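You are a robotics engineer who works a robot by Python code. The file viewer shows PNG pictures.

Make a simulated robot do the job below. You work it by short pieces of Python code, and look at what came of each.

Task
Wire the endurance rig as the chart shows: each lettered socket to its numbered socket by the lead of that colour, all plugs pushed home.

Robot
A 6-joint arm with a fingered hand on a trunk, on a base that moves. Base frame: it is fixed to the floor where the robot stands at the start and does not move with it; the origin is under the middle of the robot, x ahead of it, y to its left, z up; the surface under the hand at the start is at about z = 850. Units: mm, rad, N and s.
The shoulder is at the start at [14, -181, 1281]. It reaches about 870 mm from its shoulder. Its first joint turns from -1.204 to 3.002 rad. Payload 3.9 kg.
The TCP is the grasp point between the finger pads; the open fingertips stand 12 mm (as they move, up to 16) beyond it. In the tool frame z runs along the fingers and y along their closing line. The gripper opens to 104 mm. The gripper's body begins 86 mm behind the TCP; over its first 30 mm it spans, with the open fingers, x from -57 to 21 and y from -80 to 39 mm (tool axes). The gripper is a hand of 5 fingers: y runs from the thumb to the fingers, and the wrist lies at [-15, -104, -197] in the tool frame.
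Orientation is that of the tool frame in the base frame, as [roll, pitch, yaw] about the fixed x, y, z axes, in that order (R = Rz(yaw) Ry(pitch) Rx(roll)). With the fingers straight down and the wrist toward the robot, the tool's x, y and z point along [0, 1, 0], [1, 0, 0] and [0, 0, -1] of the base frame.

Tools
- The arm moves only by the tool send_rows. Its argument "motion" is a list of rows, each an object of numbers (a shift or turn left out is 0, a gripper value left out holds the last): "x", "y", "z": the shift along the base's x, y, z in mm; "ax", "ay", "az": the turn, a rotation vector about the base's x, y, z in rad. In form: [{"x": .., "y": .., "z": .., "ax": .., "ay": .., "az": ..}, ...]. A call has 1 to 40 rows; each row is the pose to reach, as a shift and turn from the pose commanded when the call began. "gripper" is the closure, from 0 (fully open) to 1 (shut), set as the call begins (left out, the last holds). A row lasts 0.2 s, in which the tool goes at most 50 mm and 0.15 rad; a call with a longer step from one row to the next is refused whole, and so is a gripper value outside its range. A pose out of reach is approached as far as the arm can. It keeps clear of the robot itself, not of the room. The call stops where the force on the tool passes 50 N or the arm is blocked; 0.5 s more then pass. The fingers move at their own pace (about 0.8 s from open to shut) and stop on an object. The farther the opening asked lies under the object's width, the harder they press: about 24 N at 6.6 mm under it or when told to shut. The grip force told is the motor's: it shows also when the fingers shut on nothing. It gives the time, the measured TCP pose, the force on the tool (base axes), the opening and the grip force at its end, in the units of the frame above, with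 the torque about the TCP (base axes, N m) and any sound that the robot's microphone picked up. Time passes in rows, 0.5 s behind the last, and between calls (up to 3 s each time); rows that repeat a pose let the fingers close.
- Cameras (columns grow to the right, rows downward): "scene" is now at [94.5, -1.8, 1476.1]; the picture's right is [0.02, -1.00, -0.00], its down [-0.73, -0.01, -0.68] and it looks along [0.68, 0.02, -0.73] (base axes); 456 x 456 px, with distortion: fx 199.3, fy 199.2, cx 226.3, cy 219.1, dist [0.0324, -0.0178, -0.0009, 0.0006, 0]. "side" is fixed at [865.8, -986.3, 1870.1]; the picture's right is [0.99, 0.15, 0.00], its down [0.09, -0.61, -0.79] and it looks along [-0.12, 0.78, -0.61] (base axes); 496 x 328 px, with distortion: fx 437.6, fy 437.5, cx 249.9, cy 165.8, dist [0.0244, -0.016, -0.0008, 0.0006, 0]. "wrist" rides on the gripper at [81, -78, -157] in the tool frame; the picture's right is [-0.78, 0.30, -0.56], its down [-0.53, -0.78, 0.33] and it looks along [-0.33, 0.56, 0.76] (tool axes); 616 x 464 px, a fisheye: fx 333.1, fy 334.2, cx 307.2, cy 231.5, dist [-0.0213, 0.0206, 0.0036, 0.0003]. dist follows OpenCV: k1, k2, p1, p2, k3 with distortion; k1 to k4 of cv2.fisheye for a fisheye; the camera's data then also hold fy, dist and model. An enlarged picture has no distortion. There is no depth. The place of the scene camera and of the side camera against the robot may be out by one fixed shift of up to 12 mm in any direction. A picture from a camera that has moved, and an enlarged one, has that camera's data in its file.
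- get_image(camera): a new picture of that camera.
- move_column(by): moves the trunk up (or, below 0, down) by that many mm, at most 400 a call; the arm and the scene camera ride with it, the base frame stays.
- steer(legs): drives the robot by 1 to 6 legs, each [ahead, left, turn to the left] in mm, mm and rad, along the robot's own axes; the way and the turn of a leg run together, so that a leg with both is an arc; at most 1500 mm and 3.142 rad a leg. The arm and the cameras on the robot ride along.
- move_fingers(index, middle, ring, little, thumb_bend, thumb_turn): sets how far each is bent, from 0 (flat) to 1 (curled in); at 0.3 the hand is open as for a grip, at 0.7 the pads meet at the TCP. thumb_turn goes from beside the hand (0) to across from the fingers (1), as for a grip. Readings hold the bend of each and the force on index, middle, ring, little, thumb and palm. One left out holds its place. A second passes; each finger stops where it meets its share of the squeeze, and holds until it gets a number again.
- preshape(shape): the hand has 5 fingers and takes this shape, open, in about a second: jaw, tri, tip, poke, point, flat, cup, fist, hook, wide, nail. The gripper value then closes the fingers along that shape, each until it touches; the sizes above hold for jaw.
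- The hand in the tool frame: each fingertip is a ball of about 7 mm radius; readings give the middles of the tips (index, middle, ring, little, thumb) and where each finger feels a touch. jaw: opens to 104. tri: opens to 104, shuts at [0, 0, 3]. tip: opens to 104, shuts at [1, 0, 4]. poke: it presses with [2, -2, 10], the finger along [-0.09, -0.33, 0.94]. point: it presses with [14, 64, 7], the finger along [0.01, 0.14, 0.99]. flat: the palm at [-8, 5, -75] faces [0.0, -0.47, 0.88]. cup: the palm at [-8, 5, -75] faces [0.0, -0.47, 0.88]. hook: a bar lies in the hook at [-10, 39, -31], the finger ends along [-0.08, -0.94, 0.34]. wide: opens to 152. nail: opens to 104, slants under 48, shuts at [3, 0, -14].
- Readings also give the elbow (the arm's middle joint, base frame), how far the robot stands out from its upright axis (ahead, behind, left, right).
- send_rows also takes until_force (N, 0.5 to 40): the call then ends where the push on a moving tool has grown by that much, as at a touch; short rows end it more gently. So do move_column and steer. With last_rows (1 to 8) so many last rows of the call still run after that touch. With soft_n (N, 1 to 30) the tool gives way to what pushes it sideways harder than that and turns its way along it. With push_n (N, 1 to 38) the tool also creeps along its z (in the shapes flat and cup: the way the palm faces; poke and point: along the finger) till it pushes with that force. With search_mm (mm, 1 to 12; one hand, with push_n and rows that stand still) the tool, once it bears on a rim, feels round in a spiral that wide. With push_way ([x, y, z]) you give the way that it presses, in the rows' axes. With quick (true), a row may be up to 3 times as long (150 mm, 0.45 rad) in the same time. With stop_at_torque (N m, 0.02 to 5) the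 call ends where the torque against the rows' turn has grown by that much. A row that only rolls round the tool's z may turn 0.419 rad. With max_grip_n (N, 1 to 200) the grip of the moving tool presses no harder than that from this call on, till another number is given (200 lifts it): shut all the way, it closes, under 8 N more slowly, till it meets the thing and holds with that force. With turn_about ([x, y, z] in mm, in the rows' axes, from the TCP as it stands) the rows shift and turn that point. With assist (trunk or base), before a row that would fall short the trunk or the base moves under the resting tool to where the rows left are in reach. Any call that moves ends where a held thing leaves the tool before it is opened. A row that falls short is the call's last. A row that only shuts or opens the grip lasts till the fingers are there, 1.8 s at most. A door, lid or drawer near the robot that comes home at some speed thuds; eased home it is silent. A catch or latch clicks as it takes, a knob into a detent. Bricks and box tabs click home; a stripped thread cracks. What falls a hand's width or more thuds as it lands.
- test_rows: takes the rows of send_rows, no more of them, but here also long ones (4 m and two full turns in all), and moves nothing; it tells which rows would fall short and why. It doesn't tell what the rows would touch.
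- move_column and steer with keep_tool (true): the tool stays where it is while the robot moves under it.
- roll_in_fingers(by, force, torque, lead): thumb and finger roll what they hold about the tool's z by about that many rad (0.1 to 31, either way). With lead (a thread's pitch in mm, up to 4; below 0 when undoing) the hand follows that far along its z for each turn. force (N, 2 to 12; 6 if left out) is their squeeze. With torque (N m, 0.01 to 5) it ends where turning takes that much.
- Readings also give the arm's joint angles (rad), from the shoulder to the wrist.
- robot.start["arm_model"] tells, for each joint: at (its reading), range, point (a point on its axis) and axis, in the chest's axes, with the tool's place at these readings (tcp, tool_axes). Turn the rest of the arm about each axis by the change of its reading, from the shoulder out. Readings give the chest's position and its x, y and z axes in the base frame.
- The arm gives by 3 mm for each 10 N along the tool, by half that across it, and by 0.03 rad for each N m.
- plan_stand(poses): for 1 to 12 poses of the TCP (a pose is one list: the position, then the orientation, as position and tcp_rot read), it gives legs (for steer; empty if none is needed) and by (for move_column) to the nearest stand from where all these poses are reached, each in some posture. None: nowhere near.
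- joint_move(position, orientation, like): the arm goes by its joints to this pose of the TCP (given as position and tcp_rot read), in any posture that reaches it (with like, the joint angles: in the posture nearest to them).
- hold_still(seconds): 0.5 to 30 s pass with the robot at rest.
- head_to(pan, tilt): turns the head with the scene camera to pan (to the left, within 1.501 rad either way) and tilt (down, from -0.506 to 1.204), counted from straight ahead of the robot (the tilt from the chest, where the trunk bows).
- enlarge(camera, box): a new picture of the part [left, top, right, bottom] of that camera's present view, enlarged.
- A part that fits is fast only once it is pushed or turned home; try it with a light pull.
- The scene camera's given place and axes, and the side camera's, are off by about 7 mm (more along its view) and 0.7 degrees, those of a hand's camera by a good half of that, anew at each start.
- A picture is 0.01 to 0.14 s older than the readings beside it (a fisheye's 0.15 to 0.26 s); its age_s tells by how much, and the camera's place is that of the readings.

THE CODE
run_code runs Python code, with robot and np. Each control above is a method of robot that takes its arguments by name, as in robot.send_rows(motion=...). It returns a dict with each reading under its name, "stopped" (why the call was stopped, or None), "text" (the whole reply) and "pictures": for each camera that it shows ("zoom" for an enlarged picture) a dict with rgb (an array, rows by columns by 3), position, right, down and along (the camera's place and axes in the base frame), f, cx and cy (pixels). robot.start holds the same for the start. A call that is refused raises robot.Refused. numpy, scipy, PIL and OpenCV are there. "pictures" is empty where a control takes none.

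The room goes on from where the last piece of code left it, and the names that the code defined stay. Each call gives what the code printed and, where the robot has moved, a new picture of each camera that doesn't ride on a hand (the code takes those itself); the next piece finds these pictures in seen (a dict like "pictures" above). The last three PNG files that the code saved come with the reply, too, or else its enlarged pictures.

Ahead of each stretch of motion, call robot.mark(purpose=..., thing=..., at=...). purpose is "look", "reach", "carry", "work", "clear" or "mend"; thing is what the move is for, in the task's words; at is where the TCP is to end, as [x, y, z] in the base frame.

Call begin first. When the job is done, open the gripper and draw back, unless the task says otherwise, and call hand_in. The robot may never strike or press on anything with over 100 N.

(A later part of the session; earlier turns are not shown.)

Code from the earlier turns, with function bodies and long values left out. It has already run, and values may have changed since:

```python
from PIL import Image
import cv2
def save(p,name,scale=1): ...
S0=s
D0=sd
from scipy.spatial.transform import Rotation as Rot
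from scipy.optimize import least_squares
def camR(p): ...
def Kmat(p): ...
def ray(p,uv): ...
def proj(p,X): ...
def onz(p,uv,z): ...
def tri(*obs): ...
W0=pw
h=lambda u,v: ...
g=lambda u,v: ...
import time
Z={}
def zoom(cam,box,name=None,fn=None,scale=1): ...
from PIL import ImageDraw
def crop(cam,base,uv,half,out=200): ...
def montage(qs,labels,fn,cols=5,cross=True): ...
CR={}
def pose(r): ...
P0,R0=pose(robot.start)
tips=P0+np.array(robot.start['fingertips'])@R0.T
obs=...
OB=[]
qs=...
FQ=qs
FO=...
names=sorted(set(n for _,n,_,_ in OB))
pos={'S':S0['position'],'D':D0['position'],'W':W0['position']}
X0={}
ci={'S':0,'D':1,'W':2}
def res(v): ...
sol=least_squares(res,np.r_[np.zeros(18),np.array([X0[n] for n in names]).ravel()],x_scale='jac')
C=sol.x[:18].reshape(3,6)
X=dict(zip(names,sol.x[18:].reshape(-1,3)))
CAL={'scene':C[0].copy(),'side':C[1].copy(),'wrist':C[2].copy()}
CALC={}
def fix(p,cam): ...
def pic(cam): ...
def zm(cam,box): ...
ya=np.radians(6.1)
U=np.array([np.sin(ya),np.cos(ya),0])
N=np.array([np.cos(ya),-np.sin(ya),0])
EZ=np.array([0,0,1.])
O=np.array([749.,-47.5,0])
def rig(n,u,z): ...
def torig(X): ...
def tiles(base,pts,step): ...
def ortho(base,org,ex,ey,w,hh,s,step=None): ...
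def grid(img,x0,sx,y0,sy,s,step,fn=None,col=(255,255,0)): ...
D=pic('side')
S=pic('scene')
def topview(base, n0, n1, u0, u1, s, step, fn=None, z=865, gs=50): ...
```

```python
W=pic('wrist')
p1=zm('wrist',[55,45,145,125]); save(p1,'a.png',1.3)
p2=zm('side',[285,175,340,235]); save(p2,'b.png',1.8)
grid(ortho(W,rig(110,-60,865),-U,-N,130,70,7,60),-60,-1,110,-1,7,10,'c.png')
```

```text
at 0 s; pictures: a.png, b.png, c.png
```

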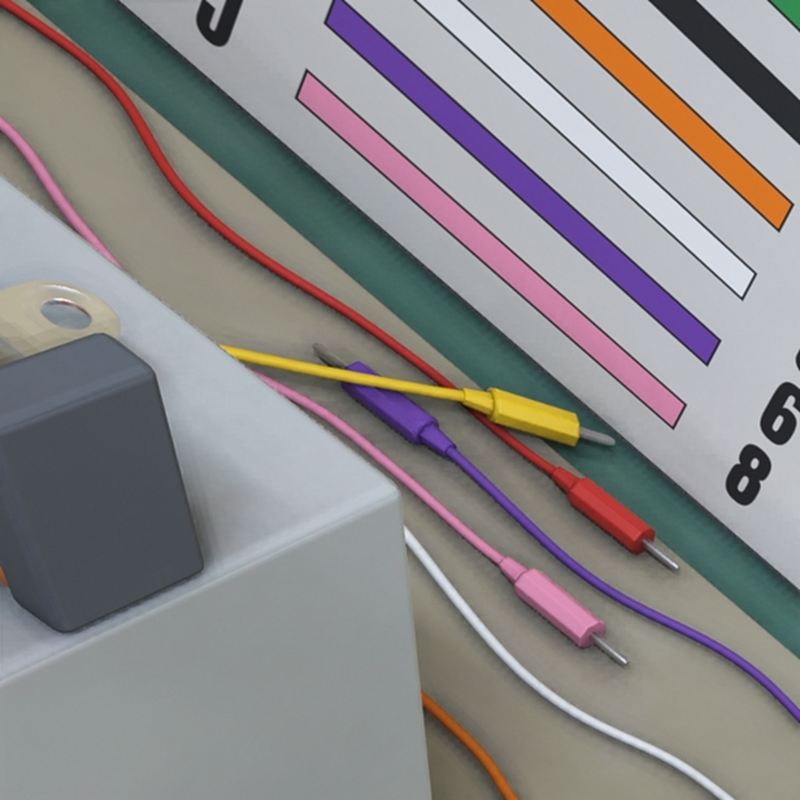

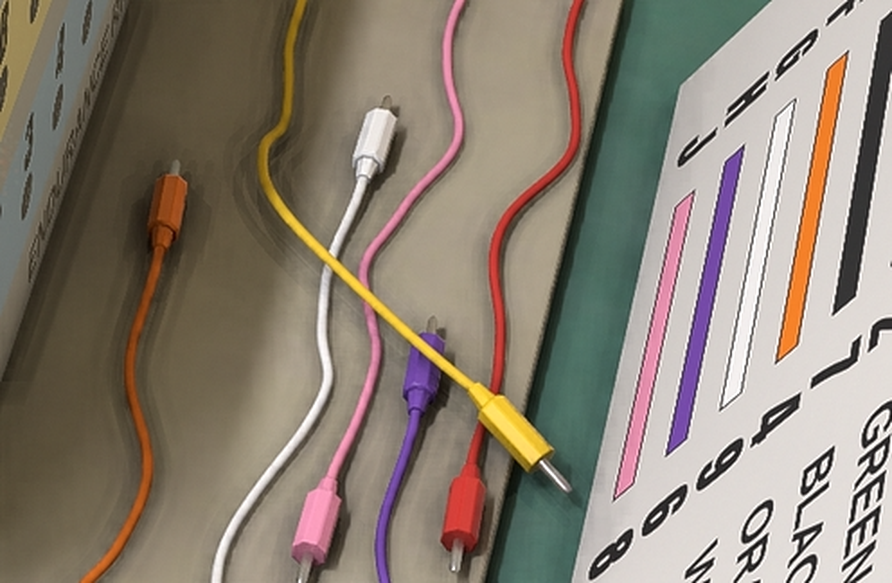

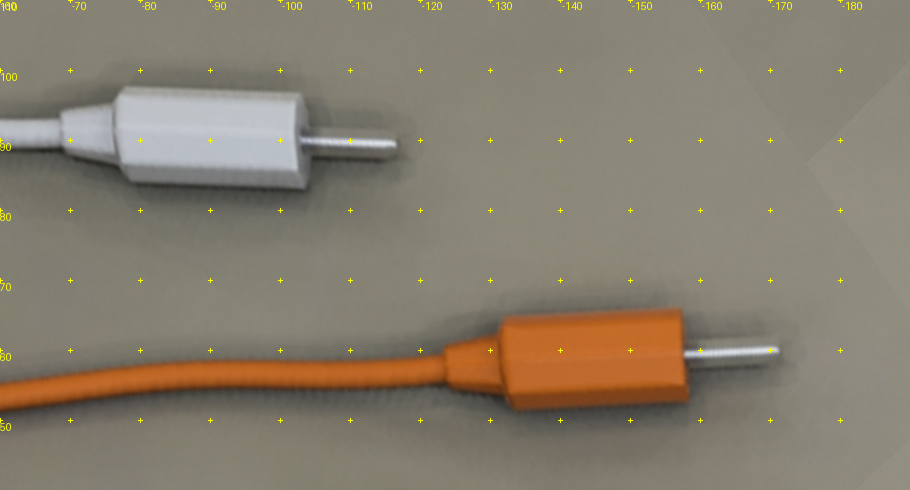

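```python
def sc(uv,s): return ((uv[0]+.5)/s-.5,(uv[1]+.5)/s-.5)
for nm,a,b in (('ytip',(613,441),(570,491)),('yback',(466,396),(472,388)),('redtip',(678,569),(455,571)),('purpLtip',(315,346),(432,319))):
    Xx,e=tri((p1,sc(a,1.3)),(p2,sc(b,1.8))); print(nm,torig(Xx),e)
p3=zm('side',[0,40,180,328]); save(p3,'a.png',2)
p4=zm('scene',[100,230,456,456]); save(p4,'b.png',2)
```

```text
ytip [191.4 102.7 858.6] [0.3, 0.3]
yback [154.3 127.7 873.1] [0.4, 0.4]
redtip [160.2  50.8 864.7] [0.0, 0.0]
purpLtip [135.9 165.7 865.8] [0.5, 0.5]
at 0 s; pictures: a.png, b.png
```

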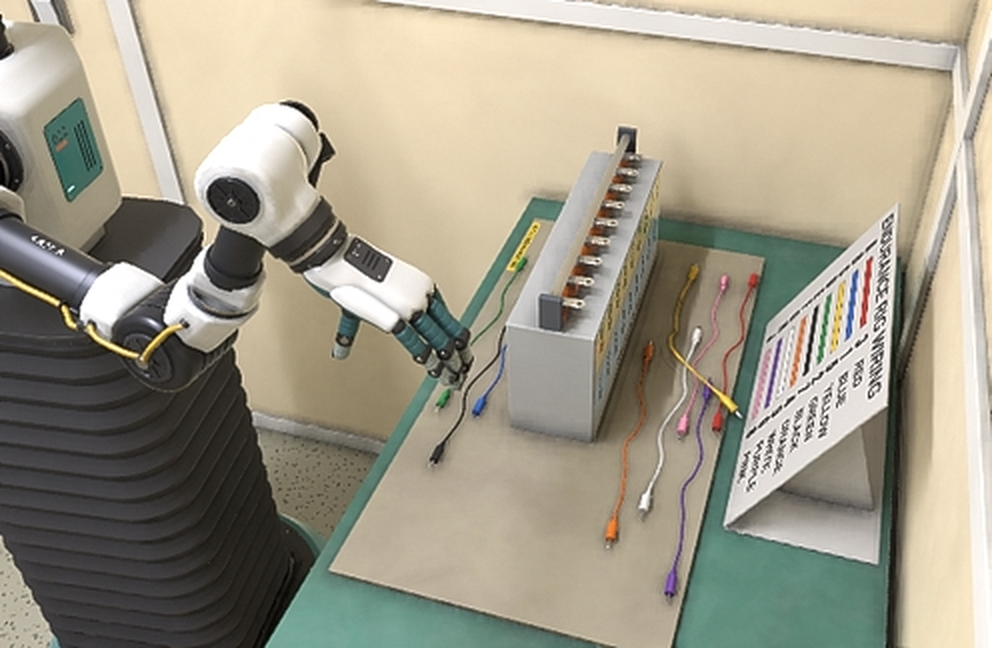

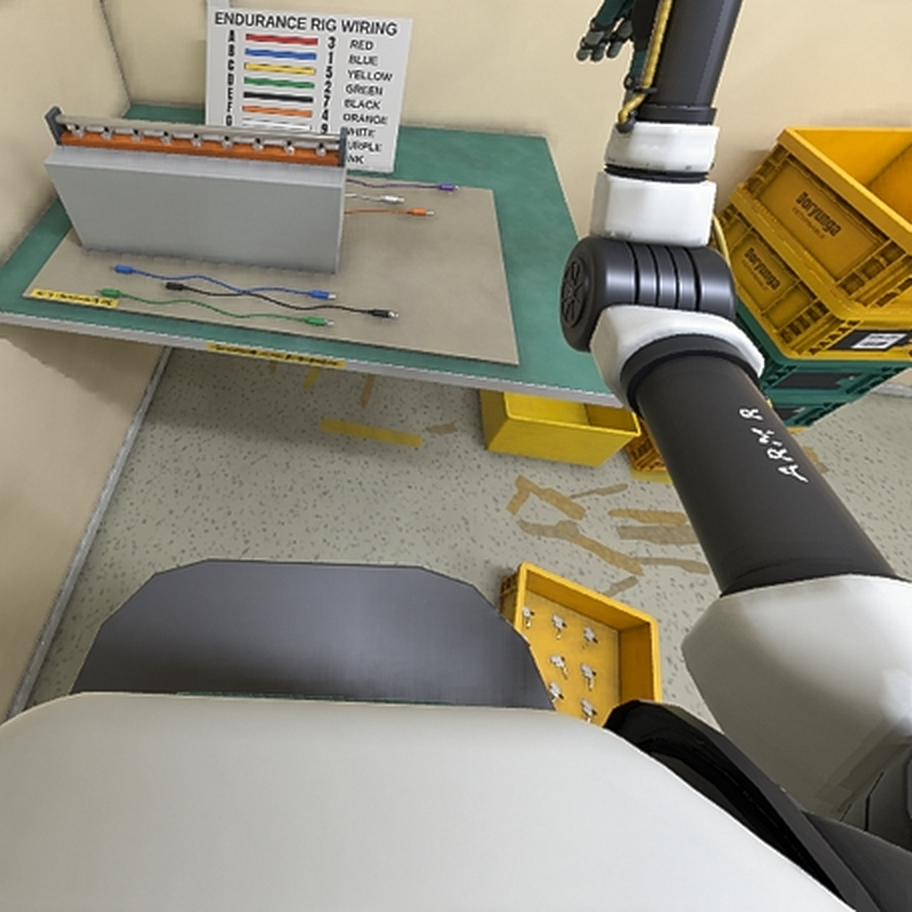

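```python
for a,b in (((155,573),(197,210)),((205,560),(201,230)),):
    print(tri((p4,sc(a,2)),(p3,sc(b,2))))
for z in (1050,1080,1110):
    print(z,[onz(p4,sc(a,2),z)[:2].round(0).tolist() for a in ((75,692),(100,628),(155,573),(205,560),(420,567),(470,585),(523,640),(552,708))])
    print('   ',[onz(p3,sc(a,2),z)[:2].round(0).tolist() for a in ((121,197),(180,202),(197,210),(201,230),(60,337),(0,330))])
print('crate',[onz(p4,sc(a,2),120)[:2].round(0).tolist() for a in ((524,563),(658,619),(662,700),(500,620))],[onz(p4,sc(a,2),0)[:2].round(0).tolist() for a in ((503,582),(500,620))])
print('bin',[onz(p4,sc(a,2),0)[:2].round(0).tolist() for a in ((486,449),(596,466))])
print('wall left',[onz(p4,sc(a,2),0)[:2].round(0).tolist() for a in ((170,352),(30,708))])
print('table',[torig(onz(p4,sc(a,2),850))[:2].round(0).tolist() for a in ((0,313),(300,355),(612,394),(547,138),(131,105))])
print('table',[onz(p4,sc(a,2),850)[:2].round(0).tolist() for a in ((0,313),(300,355),(612,394),(547,138),(131,105))])
for n in ('chartBR','chartTL','chartTR','tabNL','matNR','matFR'): print(n,torig(X[n]))
p5=zm('side',[225,135,265,195]); save(p5,'a.png',1.6)
p6=zm('wrist',[0,30,80,135]); save(p6,'b.png',1.2)
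p7=zm('wrist',[0,330,220,464]); save(p7,'c.png',1)
```

```text
(array([ 146.2,  113. , 1078.3]), [0.5, 0.5])
(array([ 160.1,   83.4, 1063.2]), [3.1, 3.1])
1050 [[82.0, 157.0], [116.0, 152.0], [151.0, 120.0], [160.0, 84.0], [160.0, -82.0], [149.0, -118.0], [117.0, -149.0], [82.0, -158.0]]
    [[-9.0, 169.0], [86.0, 170.0], [121.0, 153.0], [150.0, 104.0], [80.0, -147.0], [-3.0, -146.0]]
1080 [[81.0, 147.0], [113.0, 141.0], [146.0, 112.0], [154.0, 78.0], [154.0, -76.0], [144.0, -110.0], [114.0, -138.0], [81.0, -146.0]]
    [[23.0, 127.0], [114.0, 127.0], [148.0, 111.0], [176.0, 64.0], [109.0, -178.0], [29.0, -177.0]]
1110 [[81.0, 136.0], [111.0, 131.0], [140.0, 104.0], [148.0, 72.0], [148.0, -70.0], [139.0, -101.0], [111.0, -127.0], [81.0, -135.0]]
    [[54.0, 84.0], [143.0, 85.0], [175.0, 69.0], [202.0, 24.0], [137.0, -209.0], [61.0, -208.0]]
crate [[356.0, -522.0], [252.0, -798.0], [112.0, -741.0], [241.0, -435.0]] [[337.0, -502.0], [256.0, -474.0]]
bin [[687.0, -538.0], [643.0, -858.0]]
wall left [[1014.0, 518.0], [67.0, 630.0]]
table [[-266.0, 538.0], [-281.0, 41.0], [-287.0, -410.0], [386.0, -455.0], [407.0, 579.0]]
table [[542.0, 516.0], [474.0, 23.0], [420.0, -425.0], [1085.0, -541.0], [1215.0, 485.0]]
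chartBR [192.4 -93.8 855.7]
chartTL [ 356.4  320.2 1114.2]
chartTR [ 343.4  -98.6 1114.1]
tabNL [-263.5  592.4  850.6]
matNR [-261.1 -283.5  859. ]
matFR [ 156.8 -298.1  858.9]
at 0 s; pictures: a.png, b.png, c.png
```

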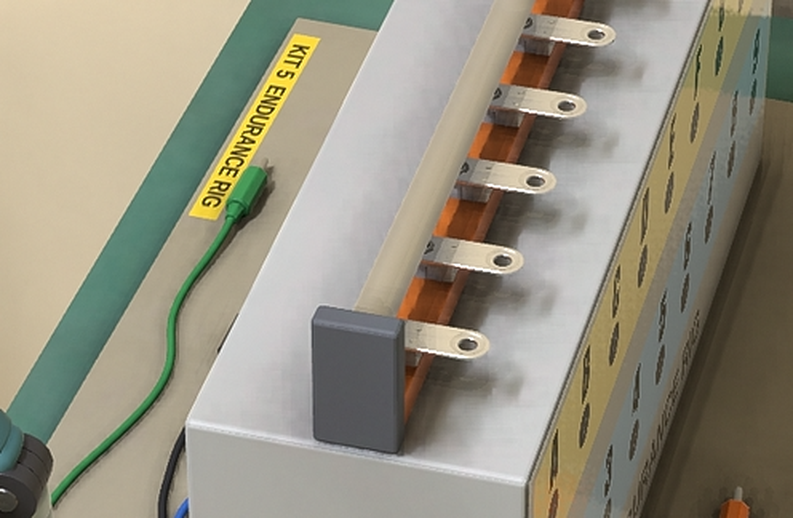

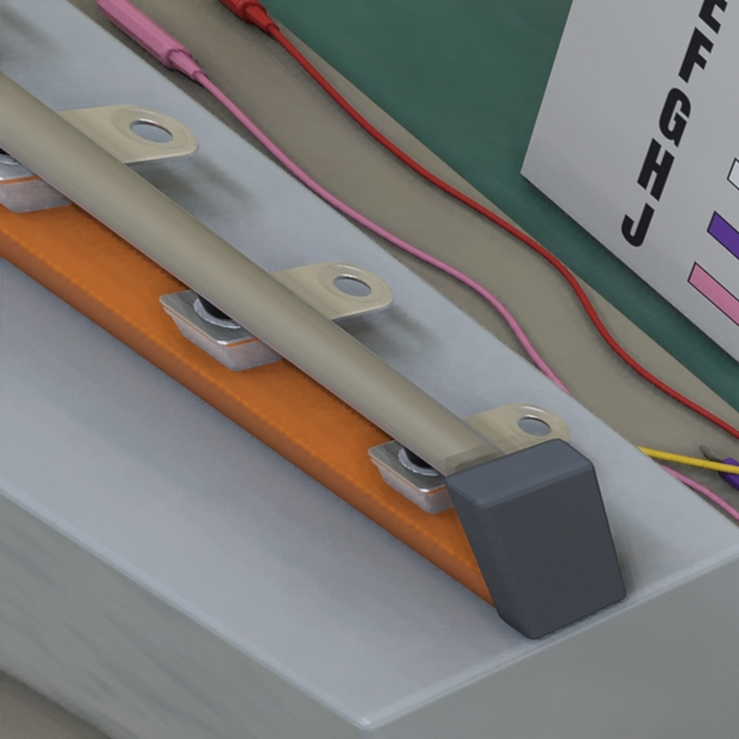

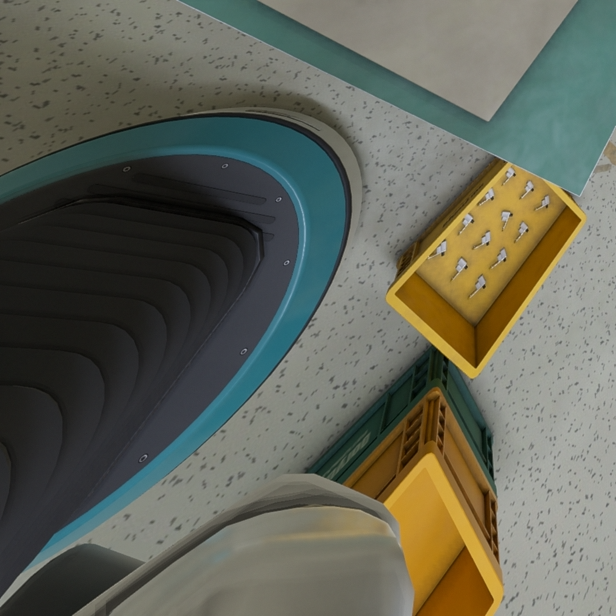

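```python
for nm,a,b in (('tab hole A',(533,424),(468,345)),('post top NR',(484,502),(313,320)),('post top FR',(594,459),(405,329)),('post bot FR',(626,597),(401,453))):
    Xx,e=tri((p6,sc(a,1.2)),(p5,sc(b,1.6))); print(nm,torig(Xx),e)
AM=robot.start['arm_model']; JI=[0,1,3,4,5,6]
JP=np.array(AM['point'])[JI]; JA=np.array(AM['axis'])[JI]; JA/=np.linalg.norm(JA,axis=1,keepdims=True)
Q0=np.array(AM['at'])[JI]; QR=np.array(AM['range'])[JI]
T0=np.array(AM['tcp']); TR0=np.array(AM['tool_axes']).T; u_,_,v_=np.linalg.svd(TR0); TR0=u_@v_
KX=[np.array([[0,-a[2],a[1]],[a[2],0,-a[0]],[-a[1],a[0],0]]) for a in JA]; KX2=[k@k for k in KX]; I3=np.eye(3)
def chain(q):
    R=I3;t=np.zeros(3);Ts=[];ax=[];pt=[]
    for i in range(6):
        ax.append(R@JA[i]);pt.append(R@JP[i]+t)
        d=q[i]-Q0[i]; Ri=I3+np.sin(d)*KX[i]+(1-np.cos(d))*KX2[i]
        t=R@(JP[i]-Ri@JP[i])+t; R=R@Ri; Ts.append((R,t))
    return Ts,np.array(ax),np.array(pt),R@T0+t,R@TR0
def logR(M):
    v=np.array([M[2,1]-M[1,2],M[0,2]-M[2,0],M[1,0]-M[0,1]])/2; s=np.linalg.norm(v); c=(np.trace(M)-1)/2
    if s<1e-6: return v if c>0 else Rot.from_matrix(M).as_rotvec()
    return v/s*np.arctan2(s,c)
def ik(p,R,q,ch,it=40,lim=True):
    cp,cR=ch; p=cR.T@(p-cp); R=cR.T@R; q=np.array(q,float)
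    for k in range(it):
        Ts,ax,pt,tp,tR=chain(q)
        e=np.r_[(p-tp)/250,logR(R@tR.T)]; n=np.linalg.norm(e)
        if n<2e-4: return q,n
        J=np.r_[np.cross(ax,tp-pt).T/250,ax.T]
        dq=J.T@np.linalg.solve(J@J.T+(1e-4+0.02*n*n)*np.eye(6),e)
        m=np.abs(dq).max(); q=q+dq*min(1,0.5/m)
        if lim: q=np.clip(q,QR[:,0],QR[:,1])
    return q,n
CH0=(np.array(robot.start['chest position']),np.array(robot.start['chest axes']).T)
def Rz(a): return Rot.from_rotvec([0,0,a]).as_matrix()
def chest_at(x,y,hd,dz):
    return (np.array([x,y,dz])+Rz(hd)@(CH0[0]-np.array([-3.3,4.8,0])),Rz(hd)@CH0[1])
def seg(a,b,r,n): return [(np.array(a)+(np.array(b)-np.array(a))*t,r) for t in np.linspace(0,1,n)]
WC=np.array([508.3,-261.8,163.7]); EL=JP[2]+JA[2]*(JA[2]@(JP[3]-JA[3]*120-JP[2]))
print('elbow centre',EL)
LINKS={1:seg(JP[1],EL,48,7),2:seg(EL-JA[2]*25,EL+JA[2]*25,52,2)+seg(EL,JP[3],52,3),3:seg(JP[3],WC-JA[3]*60,36,5)+seg(WC-JA[3]*50,WC,46,2),
       4:seg(JP[4],JP[4]+JA[4]*15,50,2)+seg(JP[4],JP[4]+JA[5]*70,46,3)}
LP={k:(np.array([a for a,_ in v]),np.array([r for _,r in v])) for k,v in LINKS.items()}
HANDS=seg([-15,-50,-128],[-15,-30,-105],42,2)+[(np.array([x,y,z],float),18) for x in (5,-17,-40) for y,z in ((-20,-95),(5,-80),(22,-62))]+[(np.array([0,-42,-68.]),22),(np.array([84,-84,-166.]),24),(np.array([45,-72,-155.]),14)]
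HP=np.array([a for a,_ in HANDS]); HR=np.array([r for _,r in HANDS])
def boxd(P,lo,hi):
    d=np.maximum(np.array(lo)-P,P-np.array(hi)); return np.linalg.norm(np.maximum(d,0),axis=1)+np.minimum(d.max(1),0)
cbr=torig(X['chartBR']); cu=torig(X['chartTL'])-torig(X['chartTR']); cu/=np.linalg.norm(cu); cv_=torig(X['chartTR'])-cbr; cv_-=cu*(cu@cv_); CL=np.linalg.norm(cv_); cv_/=CL; cn=np.cross(cu,cv_)
def envd(P):
    Q=torig(P); Cq=np.c_[(Q-cbr)@cu,(Q-cbr)@cv_,(Q-cbr)@cn]
    return {'rig':boxd(Q,[-121,-2,850],[1,457,1049]),'bar':np.minimum(boxd(Q,[-78,-2,1040],[-42,457,1104]),boxd(Q,[-60,20,1040],[-15,435,1080])),
      'chart':boxd(Cq,[0,0,0],[420,CL,40]),'table':boxd(Q,[-287,-460,810],[420,600,858]),'wall':np.minimum(640-0.118*P[:,0]-P[:,1],385-Q[:,0])}
def body(q,ch):
    Ts,ax,pt,tp,tR=chain(q); Ps=[];rs=[];ids=[]
    for k,(a,r) in LP.items(): Ps.append(a@Ts[k][0].T+Ts[k][1]); rs.append(r); ids+=[k]*len(r)
    Ps.append(HP@tR.T+tp); rs.append(HR); ids+=[5]*len(HR)
    return np.vstack(Ps)@ch[1].T+ch[0],np.concatenate(rs),np.array(ids)
def clear(q,ch,arm_only=False):
    P,r,ids=body(q,ch)
    if arm_only: m=ids<5; P,r,ids=P[m],r[m],ids[m]
    best=(1e9,)
    for k,d in envd(P).items():
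        d=d-r; i=d.argmin()
        if d[i]<best[0]: best=(round(float(d[i])),k,int(ids[i]))
    return best
def handR(pin,tilt,roll=0):
    """pin: horizontal unit direction of the plug's pin; tool x leans up from it by tilt; roll about pin"""
    pin=np.array(pin,float); pin/=np.linalg.norm(pin); a=np.radians(tilt)
    y=np.cross(-EZ,pin); y/=np.linalg.norm(y); up=np.cross(y,pin)*-1
    up=up if up[2]>0 else -up
    R=np.c_[pin*np.cos(a)+up*np.sin(a),y,pin*np.sin(a)-up*np.cos(a)]
    return Rot.from_rotvec(pin*np.radians(roll)).as_matrix()@R
rng=np.random.default_rng(0)
def allik(p,R,ch,n=25):
    out=[]
    for i in range(n):
        q,e=ik(p,R,rng.uniform(QR[:,0],QR[:,1]),ch,50)
        if e<1e-3 and not any(np.abs(q-o).max()<.05 for o in out): out.append(q)
    return out
def stand(n,u,hd,dz=70):
    p=rig(n,u,0); return chest_at(p[0],p[1],np.radians(hd)-ya,dz)
np.set_printoptions(precision=2)
t=time.time()
for st in ((-475,200,0),(-475,50,0),(-500,50,45),(-500,-100,45),(-475,100,90),(-475,-100,90)):
    ch=stand(*st); print(st)
    for nm,p,R in (('s1',rig(15,36,921),handR(-N,28)),('s9',rig(15,420,921),handR(-N,28)),('pick',rig(110,100,865),handR(-U,28))):
        for q in allik(p,R,ch): print('  ',nm,q,clear(q,ch,True))
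print(time.time()-t)
```

```text
tab hole A [ -30.8   36.9 1072. ] [0.6, 0.6]
post top NR [ -73.5    0.  1102.1] [0.4, 0.4]
post top FR [ -43.8    2.3 1101.4] [0.8, 0.8]
post bot FR [ -45.1    1.8 1049.3] [0.4, 0.4]
elbow centre [ 347.3 -251.1  -94. ]
(-475, 200, 0)
   s1 [ 0.96  0.06  0.55  0.7  -1.92 -1.36] (-12, 'bar', 2)
   s1 [ 1.18  0.05  0.09  0.65 -1.74 -1.51] (32, 'bar', 2)
(-475, 50, 0)
   s1 [ 0.94 -0.19  0.56  0.62 -1.8  -1.18] (15, 'bar', 2)
(-500, 50, 45)
   s1 [ 0.11  0.84  1.08 -1.49  1.51  2.03] (51, 'rig', 4)
   s1 [ 0.05  0.9   1.53  1.68 -1.44 -0.7 ] (51, 'rig', 4)
(-500, -100, 45)
   s1 [ 0.4   0.47  1.4   1.22 -1.63 -0.58] (51, 'rig', 4)
   s1 [ 0.45  0.54  0.96 -1.87  1.54  2.16] (51, 'rig', 4)
(-475, 100, 90)
   s9 [-0.7   1.27  1.32 -0.42  0.63  1.99] (48, 'rig', 4)
   s9 [-1.12  1.86  1.29 -2.57 -0.68 -1.55] (48, 'rig', 4)
   s9 [-1.02  1.51  1.47  0.28  0.51  1.52] (48, 'rig', 4)
   pick [-0.52  1.13  0.65 -1.42  1.71  0.64] (8, 'chart', 3)
   pick [-0.65  1.24  1.13  1.92 -1.58 -2.09] (17, 'chart', 4)
(-475, -100, 90)
   s9 [ 0.68  0.75  0.31 -1.67  1.14  2.19] (-8, 'bar', 2)
   s9 [ 0.56  0.73  0.87  1.32 -1.17 -0.43] (-13, 'bar', 2)
10.520769834518433
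at 0 s; pictures: none, as the robot has not moved
```

```python
KXa=np.array(KX);KX2a=np.array(KX2)
def bchain(q):
    n=len(q);R=np.tile(I3,(n,1,1));t=np.zeros((n,3));Ts=[];ax=[];pt=[]
    for i in range(6):
        ax.append(R@JA[i]);pt.append(R@JP[i]+t)
        d=(q[:,i]-Q0[i])[:,None,None];Ri=I3+np.sin(d)*KXa[i]+(1-np.cos(d))*KX2a[i]
        t=np.einsum('nij,nj->ni',R,JP[i]-Ri@JP[i])+t;R=R@Ri;Ts.append((R,t))
    return Ts,np.stack(ax,1),np.stack(pt,1),R@T0+t,R@TR0
def bik(p,R,q,cp,cR,it=30,marg=0.0):
    p=np.einsum('nji,nj->ni',cR,p-cp);R=np.swapaxes(cR,1,2)@R;q=q.copy();err=np.ones(len(q));act=np.arange(len(q))
    for k in range(it):
        Ts,ax,pt,tp,tR=bchain(q[act])
        M=R[act]@np.swapaxes(tR,1,2)
        v=np.stack([M[:,2,1]-M[:,1,2],M[:,0,2]-M[:,2,0],M[:,1,0]-M[:,0,1]],1)/2;s=np.linalg.norm(v,axis=1)+1e-12;c=(np.trace(M,axis1=1,axis2=2)-1)/2
        e=np.c_[(p[act]-tp)/250,v*(np.arctan2(s,c)/s)[:,None]];n=np.linalg.norm(e,axis=1);err[act]=n
        J=np.concatenate([np.cross(ax,tp[:,None]-pt)/250,ax],2).swapaxes(1,2)
        dq=np.einsum('nji,nj->ni',J,np.linalg.solve(J@J.swapaxes(1,2)+(1e-4+.02*n*n)[:,None,None]*np.eye(6),e[...,None])[...,0])
        dq*=np.minimum(1,.5/(np.abs(dq).max(1)+1e-12))[:,None]
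        q[act]=np.clip(q[act]+dq,QR[:,0]+marg,QR[:,1]-marg);act=act[n>3e-4]
        if len(act)==0:break
    return q,err
def bclear(q,cp,cR,hand=True):
    Ts,ax,pt,tp,tR=bchain(q);Ps=[];rs=[];ids=[]
    for k,(a,r) in LP.items(): Ps.append(np.einsum('nij,mj->nmi',Ts[k][0],a)+Ts[k][1][:,None]);rs.append(r);ids+=[k]*len(r)
    if hand: Ps.append(np.einsum('nij,mj->nmi',tR,HP)+tp[:,None]);rs.append(HR);ids+=[5]*len(HR)
    Pc=np.concatenate(Ps,1);r=np.concatenate(rs);ids=np.array(ids)
    P=np.einsum('nij,nmj->nmi',cR,Pc)+cp[:,None]
    e=envd(P.reshape(-1,3)); keys=list(e)
    d=np.stack([e[k].reshape(P.shape[:2])-r for k in keys],0)
    F=Pc.reshape(-1,3)
    sd=np.minimum(boxd(F,[-90,-100,-1200],[130,110,-250])-50,boxd(F,[-110,-120,-250],[110,120,300])).reshape(P.shape[:2])-r
    sd[:,ids<2]=999
    d=np.concatenate([d,sd[None]],0);keys.append('self')
    dm=d.min(2)
    return dm.min(0),[keys[i] for i in dm.argmin(0)]
TILT=27
def rotz(v,a): return Rz(np.radians(a))@v
POSES={}
for i in (0,2,4,6,8):
    POSES['lo%d'%(i+1)]=[(rig(15,36+48*i,921),handR(-N,TILT,r)) for r in (0,15,-15)]
for i in (0,4,8):
    POSES['up%d'%(i+1)]=[(rig(15,36+48*i,1004),handR(-N,TILT,r)) for r in (0,15,-15)]
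for nm,(n,u) in dict(ora=(59,-145),whi=(90,-90),pur=(144,-203),pin=(114,58),red=(160,77),e150=(90,150),e0=(90,0),em230=(90,-230)).items():
    POSES[nm]=[(rig(n,u,866),handR(rotz(-U,yw),TILT,r)) for r,yw in ((0,0),(8,0),(-8,0),(8,10),(-8,10))]
POSES['yel']=[(rig(170,117,868),handR(.83*N-.56*U,TILT,0))]
for nm,(n,u) in dict(blu=(-161,363),bla=(-186,265),gre=(-213,365)).items():
    POSES[nm]=[(rig(n,u,866),handR(U,TILT,r)) for r in (0,8,-8)]
SEEDS=np.array([[-.6,1.2,1.1,-1.2,1.4,1.2],[-.6,1.2,1.2,1.9,-1.4,-1.5],[.3,.6,1,-1.6,1.4,2],[.3,.6,1.3,1.3,-1.4,-.6],[-.9,1.4,1.4,0,.6,1.7],[-1,1.8,1.3,-2.5,-.7,-1.5],[0,.5,1.8,0,-1,0],[0,.6,1.8,-1.5,1,-1]])
def evalstand(st,poses=POSES):
    ch=stand(*st);L=[(nm,p,R,s) for nm,v in poses.items() for p,R in v for s in SEEDS];n=len(L)
    cp=np.tile(ch[0],(n,1));cR=np.tile(ch[1],(n,1,1))
    q,e=bik(np.array([l[1] for l in L]),np.array([l[2] for l in L]),np.array([l[3] for l in L]),cp,cR,25,.08)
    c,k=bclear(q,cp,cR);c[e>2e-3]=-99
    out={}
    for i,l in enumerate(L):
        b='+' if q[i,4]>0 else '-'
        if (l[0],b) not in out or c[i]>out[l[0],b][0]: out[l[0],b]=(c[i],q[i],k[i],i)
    return out
t=time.time()
print(' '*24,' '.join('%5s'%k for k in POSES))
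for st in [(n,u,hd,dz) for hd,n in ((90,-470),(70,-490),(45,-500)) for u in (-100,0,100) for dz in (70,0)]:
    o=evalstand(st)
    for b in '+-': print('%-22s'%str(st),b,' '.join('%5s'%('.' if o.get((k,b),(-99,))[0]==-99 else int(o[k,b][0])) for k in POSES))
print(time.time()-t)
```

```text
lo1   lo3   lo5   lo7   lo9   up1   up5   up9   ora   whi   pur   pin   red  e150    e0 em230   yel   blu   bla   gre
(-470, -100, 90, 70)   +     .     .    19     6   -10     .     .    20    29    23    19    14     .    15    23    28     .     0    19     3
(-470, -100, 90, 70)   -     .     .    19    16    13     .     .    17    29    27   -11    14     .     .    27    18     .   -57   -92  -105
(-470, -100, 90, 0)    +     .     .     .    16   -23     .     .    22     .     .   -35    23     .     .     8     .     .     5    24   -25
(-470, -100, 90, 0)    -     .     .     .    16   -41     .     .    22     .     .     .    23     .     .    27     .     .   -60  -105  -117
(-470, 0, 90, 70)      +     .     .     .    19   -12     .     .    22     .    12    -9    23     7     9    23    12    17     5   -16   -23
(-470, 0, 90, 70)      -     .     .     .    19    14     .     .    22     .    21    -8    23    18    11    27     .     .   -60   -84  -124
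(-470, 0, 90, 0)       +     .     .     .     .    16     .     .    20     .     .   -37    -2     0    23     .     .    29     5     .   -13
(-470, 0, 90, 0)       -     .     .     .     .    16     .     .    20     .     .     .     2    18    25     .     .    29   -65     .     .
(-470, 100, 90, 70)    +     .     .     .     .    19     .     .     .     .    13    15     7     9    23    16    25    29    -7   -38   -19
(-470, 100, 90, 70)    -     .     .     .     .    19     .     .     .     .     .     .    15    19    27    24     .    29   -55   -69     .
(-470, 100, 90, 0)     +     .     .     .     .     .     .     .     .     .     .     .     .   -27     5     .     .     .     .     .     .
(-470, 100, 90, 0)     -     .     .     .     .     .     .     .     .     .     .     .     .   -33    26     .     .     .   -68     .     .
(-490, -100, 70, 70)   +    19    19    14   -26     .     .    22     .    23    23    23     .     .     .     .    27     .     .   -58     .
(-490, -100, 70, 70)   -    19    19     6     0     .     .    22    10    23     .    23     .     .     .     .    27     .   -90     .     .
(-490, -100, 70, 0)    +     .    19    15   -40     .     .    22   -37    23     .    23     .     .     .     .    27     .   -92   -60     .
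(-490, -100, 70, 0)    -     .    19     6   -50   -47     .    22    11    27     .    23     .     .     .     .    19     .     .     .     .
(-490, 0, 70, 70)      +     .    19    16   -33   -28     .    22    20    29    23    23    -5     .     .    23    28     .   -60   -48   -92
(-490, 0, 70, 70)      -     .    19    16   -29    -7     .    22    12    28    23    23     .     .     .     .    27     .     .     .     .
(-490, 0, 70, 0)       +     .     .    19   -35   -41     .    20   -24    29    23    -7     .     .     .     .    28     .   -62   -45     .
(-490, 0, 70, 0)       -     .     .    16   -23   -57     .    20   -34    29    27   -12     .     .     .     .    18     .     .     .     .
(-490, 100, 70, 70)    +     .     .    19   -18   -34     .     .   -17    29    27    23    -4     6     .    23    27     .    -6   -48   -46
(-490, 100, 70, 70)    -     .     .    19    13   -44     .     .   -11    29    27    23     .     .     .    23    27     .     .     .     .
(-490, 100, 70, 0)     +     .     .     .    19   -64     .     .    22     .    14   -10    -5     .     .    18    11     .     0     .     .
(-490, 100, 70, 0)     -     .     .     .    16   -64     .     .    22     .     5    -8     2     .     .    27     .     .     .     .     .
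(-500, -100, 45, 70)   +    19    19   -10     .     .    23    19     .     .     .     .     .     .     .     .     .     .     .     .     .
(-500, -100, 45, 70)   -    19     9   -12     .     .    23    19     .     .   -21     .     .     .     .     .     .     .     .     .     .
(-500, -100, 45, 0)    +    19    18   -11     .     .    23     3     .     .     .     .     .     .     .     .     .     .     .     .     .
(-500, -100, 45, 0)    -    19     9   -29     .     .    23     0     .     .     .     .     .     .     .     .     .     .     .     .     .
(-500, 0, 45, 70)      +    19    18   -24   -57     .    23    -1     .     .     .     .     .     .     .     .     .     .     .     .     .
(-500, 0, 45, 70)      -    19     9   -35   -17     .    23   -22     .     .     .    23     .     .     .   -56     .     .     .     .     .
(-500, 0, 45, 0)       +    19    16   -13   -28     .    23    -6   -28     .     .     .     .     .     .     .     .     .     .     .     .
(-500, 0, 45, 0)       -    19     9   -31   -34     .    23   -20   -18     .     .     .     .     .     .     .     .     .     .     .     .
(-500, 100, 45, 70)    +    19    16   -29   -43   -19    23    -2    19     .     .     .     .     .     .     .    23     .     .   -87     .
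(-500, 100, 45, 70)    -    19    10   -32   -47   -21    23    -3    19     .     .     .     .     .     .     .    23     .     .     .     .
(-500, 100, 45, 0)     +    19    18   -15   -63   -32    20    22    -9     .     .     .     .     .     .     .    23     .     .     .     .
(-500, 100, 45, 0)     -    19    16   -21   -60   -39    20     1    -6     .     .     .     .     .     .     .     .   -60     .     .     .
3.29504656791687
at 0 s; pictures: none, as the robot has not moved
```

```python
def window(st,kind,dus,rolls,tilt=TILT,br='+',nn=90,yaws=(0,)):
    # target fixed at mid rig, robot shifted
    n,hd,dz=st;L=[]
    for j,du in enumerate(dus):
        ch=stand(n,220-du,hd,dz)
        for r in rolls:
          for yw in yaws:
            if kind=='lo': p,R=rig(15,220,921),handR(-N,tilt,r)
            if kind=='lopre': p,R=rig(70,220,940),handR(-N,tilt,r)
            if kind=='up': p,R=rig(15,220,1004),handR(-N,tilt,r)
            if kind=='pick': p,R=rig(nn,220,866),handR(rotz(-U,yw),tilt,r)
            for s in SEEDS: L.append((j,p,R,s,ch))
    cp=np.array([l[4][0] for l in L]);cR=np.array([l[4][1] for l in L])
    q,e=bik(np.array([l[1] for l in L]),np.array([l[2] for l in L]),np.array([l[3] for l in L]),cp,cR,25,.06)
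    c,k=bclear(q,cp,cR,False);c[e>2e-3]=-99
    c[(q[:,4]>0)!=(br=='+')]=-99
    J=np.array([l[0] for l in L])
    return [c[J==j].max() for j in range(len(dus))]
dus=np.arange(-200,651,50)
print(' '*27,' '.join('%4d'%d for d in dus))
for st in ((-470,90,70),(-520,90,70),(-570,90,70),(-485,80,70),(-490,70,70),(-540,70,70),(-500,55,70)):
    for kind,rolls in (('lo',(0,)),('lo',(-30,-15,0,15,30)),('up',(0,)),('up',(-30,-15,0,15,30)),('pick',(0,))):
        print('%-16s %-4s %d   '%(st,kind,len(rolls)),' '.join('%4s'%('.' if v==-99 else int(v)) for v in window(st,kind,dus,rolls)))
print(handR(-N,0,30)@np.array([0,0,-1]))
```

```text
-200 -150 -100  -50    0   50  100  150  200  250  300  350  400  450  500  550  600  650
(-470, 90, 70)   lo   1       .    .    .    .    .    .    .    .    .    .    .   45   45   45   38    .    .    .
(-470, 90, 70)   lo   5       .    .    .    .    .    .    .    .    .    .   45   45   45   45   40   23    .    .
(-470, 90, 70)   up   1       .    .    .    .    .    .    .    .    .    .    .    .   69   69   69   60    .    .
(-470, 90, 70)   up   5       .    .    .    .    .    .    .    .    .    .    .   76   74   71   69   60   60    .
(-470, 90, 70)   pick 1       .    .    .   29   24   21   16    0    .    .    .    .    .    .    .    .    .    .
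(-520, 90, 70)   lo   1       .    .    .    .    .    .    .    .    .    .   45   45   39   19    .    .    .    .
(-520, 90, 70)   lo   5       .    .  -23    .    .    .    .    .    .   45   45   45   39   22    6    .    .    .
(-520, 90, 70)   up   1       .    .    .    .    .    .    .    .    .    .    .    .   69   65   46    .    .    .
(-520, 90, 70)   up   5       .    .    .    .    .    .    .    .    .    .   76   76   69   65   60   50    .    .
(-520, 90, 70)   pick 1      47   49   44   38   22   12    .    .    .    .    .    .    .    .    .    .    .    .
(-570, 90, 70)   lo   1       .    .    .    .    .    .    .    .    .   45   27    6  -12    .    .    .    .    .
(-570, 90, 70)   lo   5       .    .   -8    .  -33  -19  -10   -7   45   45   27   10   -1    .    .    .    .    .
(-570, 90, 70)   up   1       .    .    .    .    .    .    .    .    .    .    .   69   50   33    .    .    .    .
(-570, 90, 70)   up   5       .    .    .    .    .    .    .    .    .    .   76   69   60   44    .    .    .    .
(-570, 90, 70)   pick 1       .    .    .    .    .    .    .    .    .    .    .    .    .    .    .    .    .    .
(-485, 80, 70)   lo   1       .    .    .    .    .    .    .    .    .   45   45   44   34   27    .    .    .    .
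(-485, 80, 70)   lo   5       .    .    .    .    .    .    .   12   45   45   45   44   37   28   16    .    .    .
(-485, 80, 70)   up   1       .    .    .    .    .    .    .    .    .    .   69   69   69   54   46    .    .    .
(-485, 80, 70)   up   5       .    .    .    .    .    .    .    .    .   76   76   74   69   60   57   57    .    .
(-485, 80, 70)   pick 1      43   36   31   27    8   -5    .    .    .    .    .    .    .    .    .    .    .    .
(-490, 70, 70)   lo   1       .    .    .    .    .    .    .   45   44   33   23   17   16    9    .    .    .    .
(-490, 70, 70)   lo   5     -32  -13   -1    .    4    6   45   45   44   33   28   23   19   11    .    .    .    .
(-490, 70, 70)   up   1       .    .    .    .    .    .    .    .    .   69   69   45   35   33    .    .    .    .
(-490, 70, 70)   up   5       .    .    .    .    .    .    .   76   76   74   69   56   55   49   50    .    .    .
(-490, 70, 70)   pick 1      38   21    4    .    .    .    .    .    .    .    .    .    .    .    .    .    .    .
(-540, 70, 70)   lo   1       .    .    .    .    .    .   36   16    8    3   -2  -10    .    .    .    .    .    .
(-540, 70, 70)   lo   5     -10    2  -36  -27  -19   45   36   16    8    5    4    0    .    .    .    .    .    .
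(-540, 70, 70)   up   1       .    .    .    .    .    .    .    .   69   69   26   18   19    .    .    .    .    .
(-540, 70, 70)   up   5      12    .    .    .    .    .   76   76   74   69   47   57   53   34    .    .    .    .
(-540, 70, 70)   pick 1       .    .    .    .    .    .    .    .    .    .    .    .    .    .    .    .    .    .
(-500, 55, 70)   lo   1       .    .    .   27    0   -7   -5   -5   -7   -7   -8  -10    .    .    .    .    .    .
(-500, 55, 70)   lo   5      -2    2   45   45    0   -4   -2    1    3    4    4    2    .    .    .    .    .    .
(-500, 55, 70)   up   1       .    .    .    .    .   69   69   69   10    5    2    5   23    .    .    .    .    .
(-500, 55, 70)   up   5       .    .    .    .   76   76   76   74   31   27   25   27   29    .    .    .    .    .
(-500, 55, 70)   pick 1       .    .    .    .    .    .    .    .    .    .    .    .    .    .    .    .    .    .
[0.05 0.5  0.87]
at 0 s; pictures: none, as the robot has not moved
```

```python
np.set_printoptions(precision=1)
for nm,a,b in (('crate far corner',(586,216),(658,619)),):
    print(nm,tri((p7,a),(p4,sc(b,2))))
zc=tri((p7,(586,216)),(p4,sc((658,619),2)))[0][2]
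print([onz(p7,a,zc) for a in ((387,296),(473,378),(505,160))],onz(p4,sc((524,563),2),zc),onz(p7,(399,258),0))
def draw(p,polys,fn=None,s=1,col=(255,0,0)):
    im=Image.fromarray(np.asarray(p['rgb']).astype(np.uint8)); 
    if s!=1: im=im.resize((int(im.width*s),int(im.height*s)),Image.LANCZOS)
    d=ImageDraw.Draw(im)
    for P in polys:
        uv=(np.atleast_2d(proj(p,P))+.5)*s-.5
        if len(uv)==1: u,v=uv[0]; d.line([u-5,v,u+5,v],fill=col); d.line([u,v-5,u,v+5],fill=col)
        else: d.line([tuple(x) for x in uv],fill=col)
    if fn: im.save(fn)
    return im
def outline(z,a=160,b=155,r=75,c=(-3,5)):
    o=[]
    for sx,sy,a0 in ((1,1,0),(-1,1,90),(-1,-1,180),(1,-1,270)):
        for t in np.radians(np.linspace(a0,a0+90,7)): o.append([c[0]+sx*(a-r)+r*np.cos(t),c[1]+sy*(b-r)+r*np.sin(t),z])
    return np.array(o+o[:1])
p8=zm('side',[0,100,150,250]); draw(p8,[outline(1075),outline(850),outline(500)],'a.png',2)
p9=zm('side',[0,178,150,328]); draw(p9,[outline(850),outline(500),outline(300)],'b.png',2)
draw(W,[outline(850),outline(500),outline(300)],'c.png',1.5)
```

```text
crate far corner (array([ 245.6, -761.3,  175.6]), [3.4, 3.4])
[array([  49.7, -386.7,  175.6]), array([ -55.1, -642.1,  175.6]), array([ 316.5, -475.5,  175.6])] [ 344.9 -500.9  175.6] [  48.5 -386.2    0. ]
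at 0 s; pictures: a.png, b.png, c.png
```

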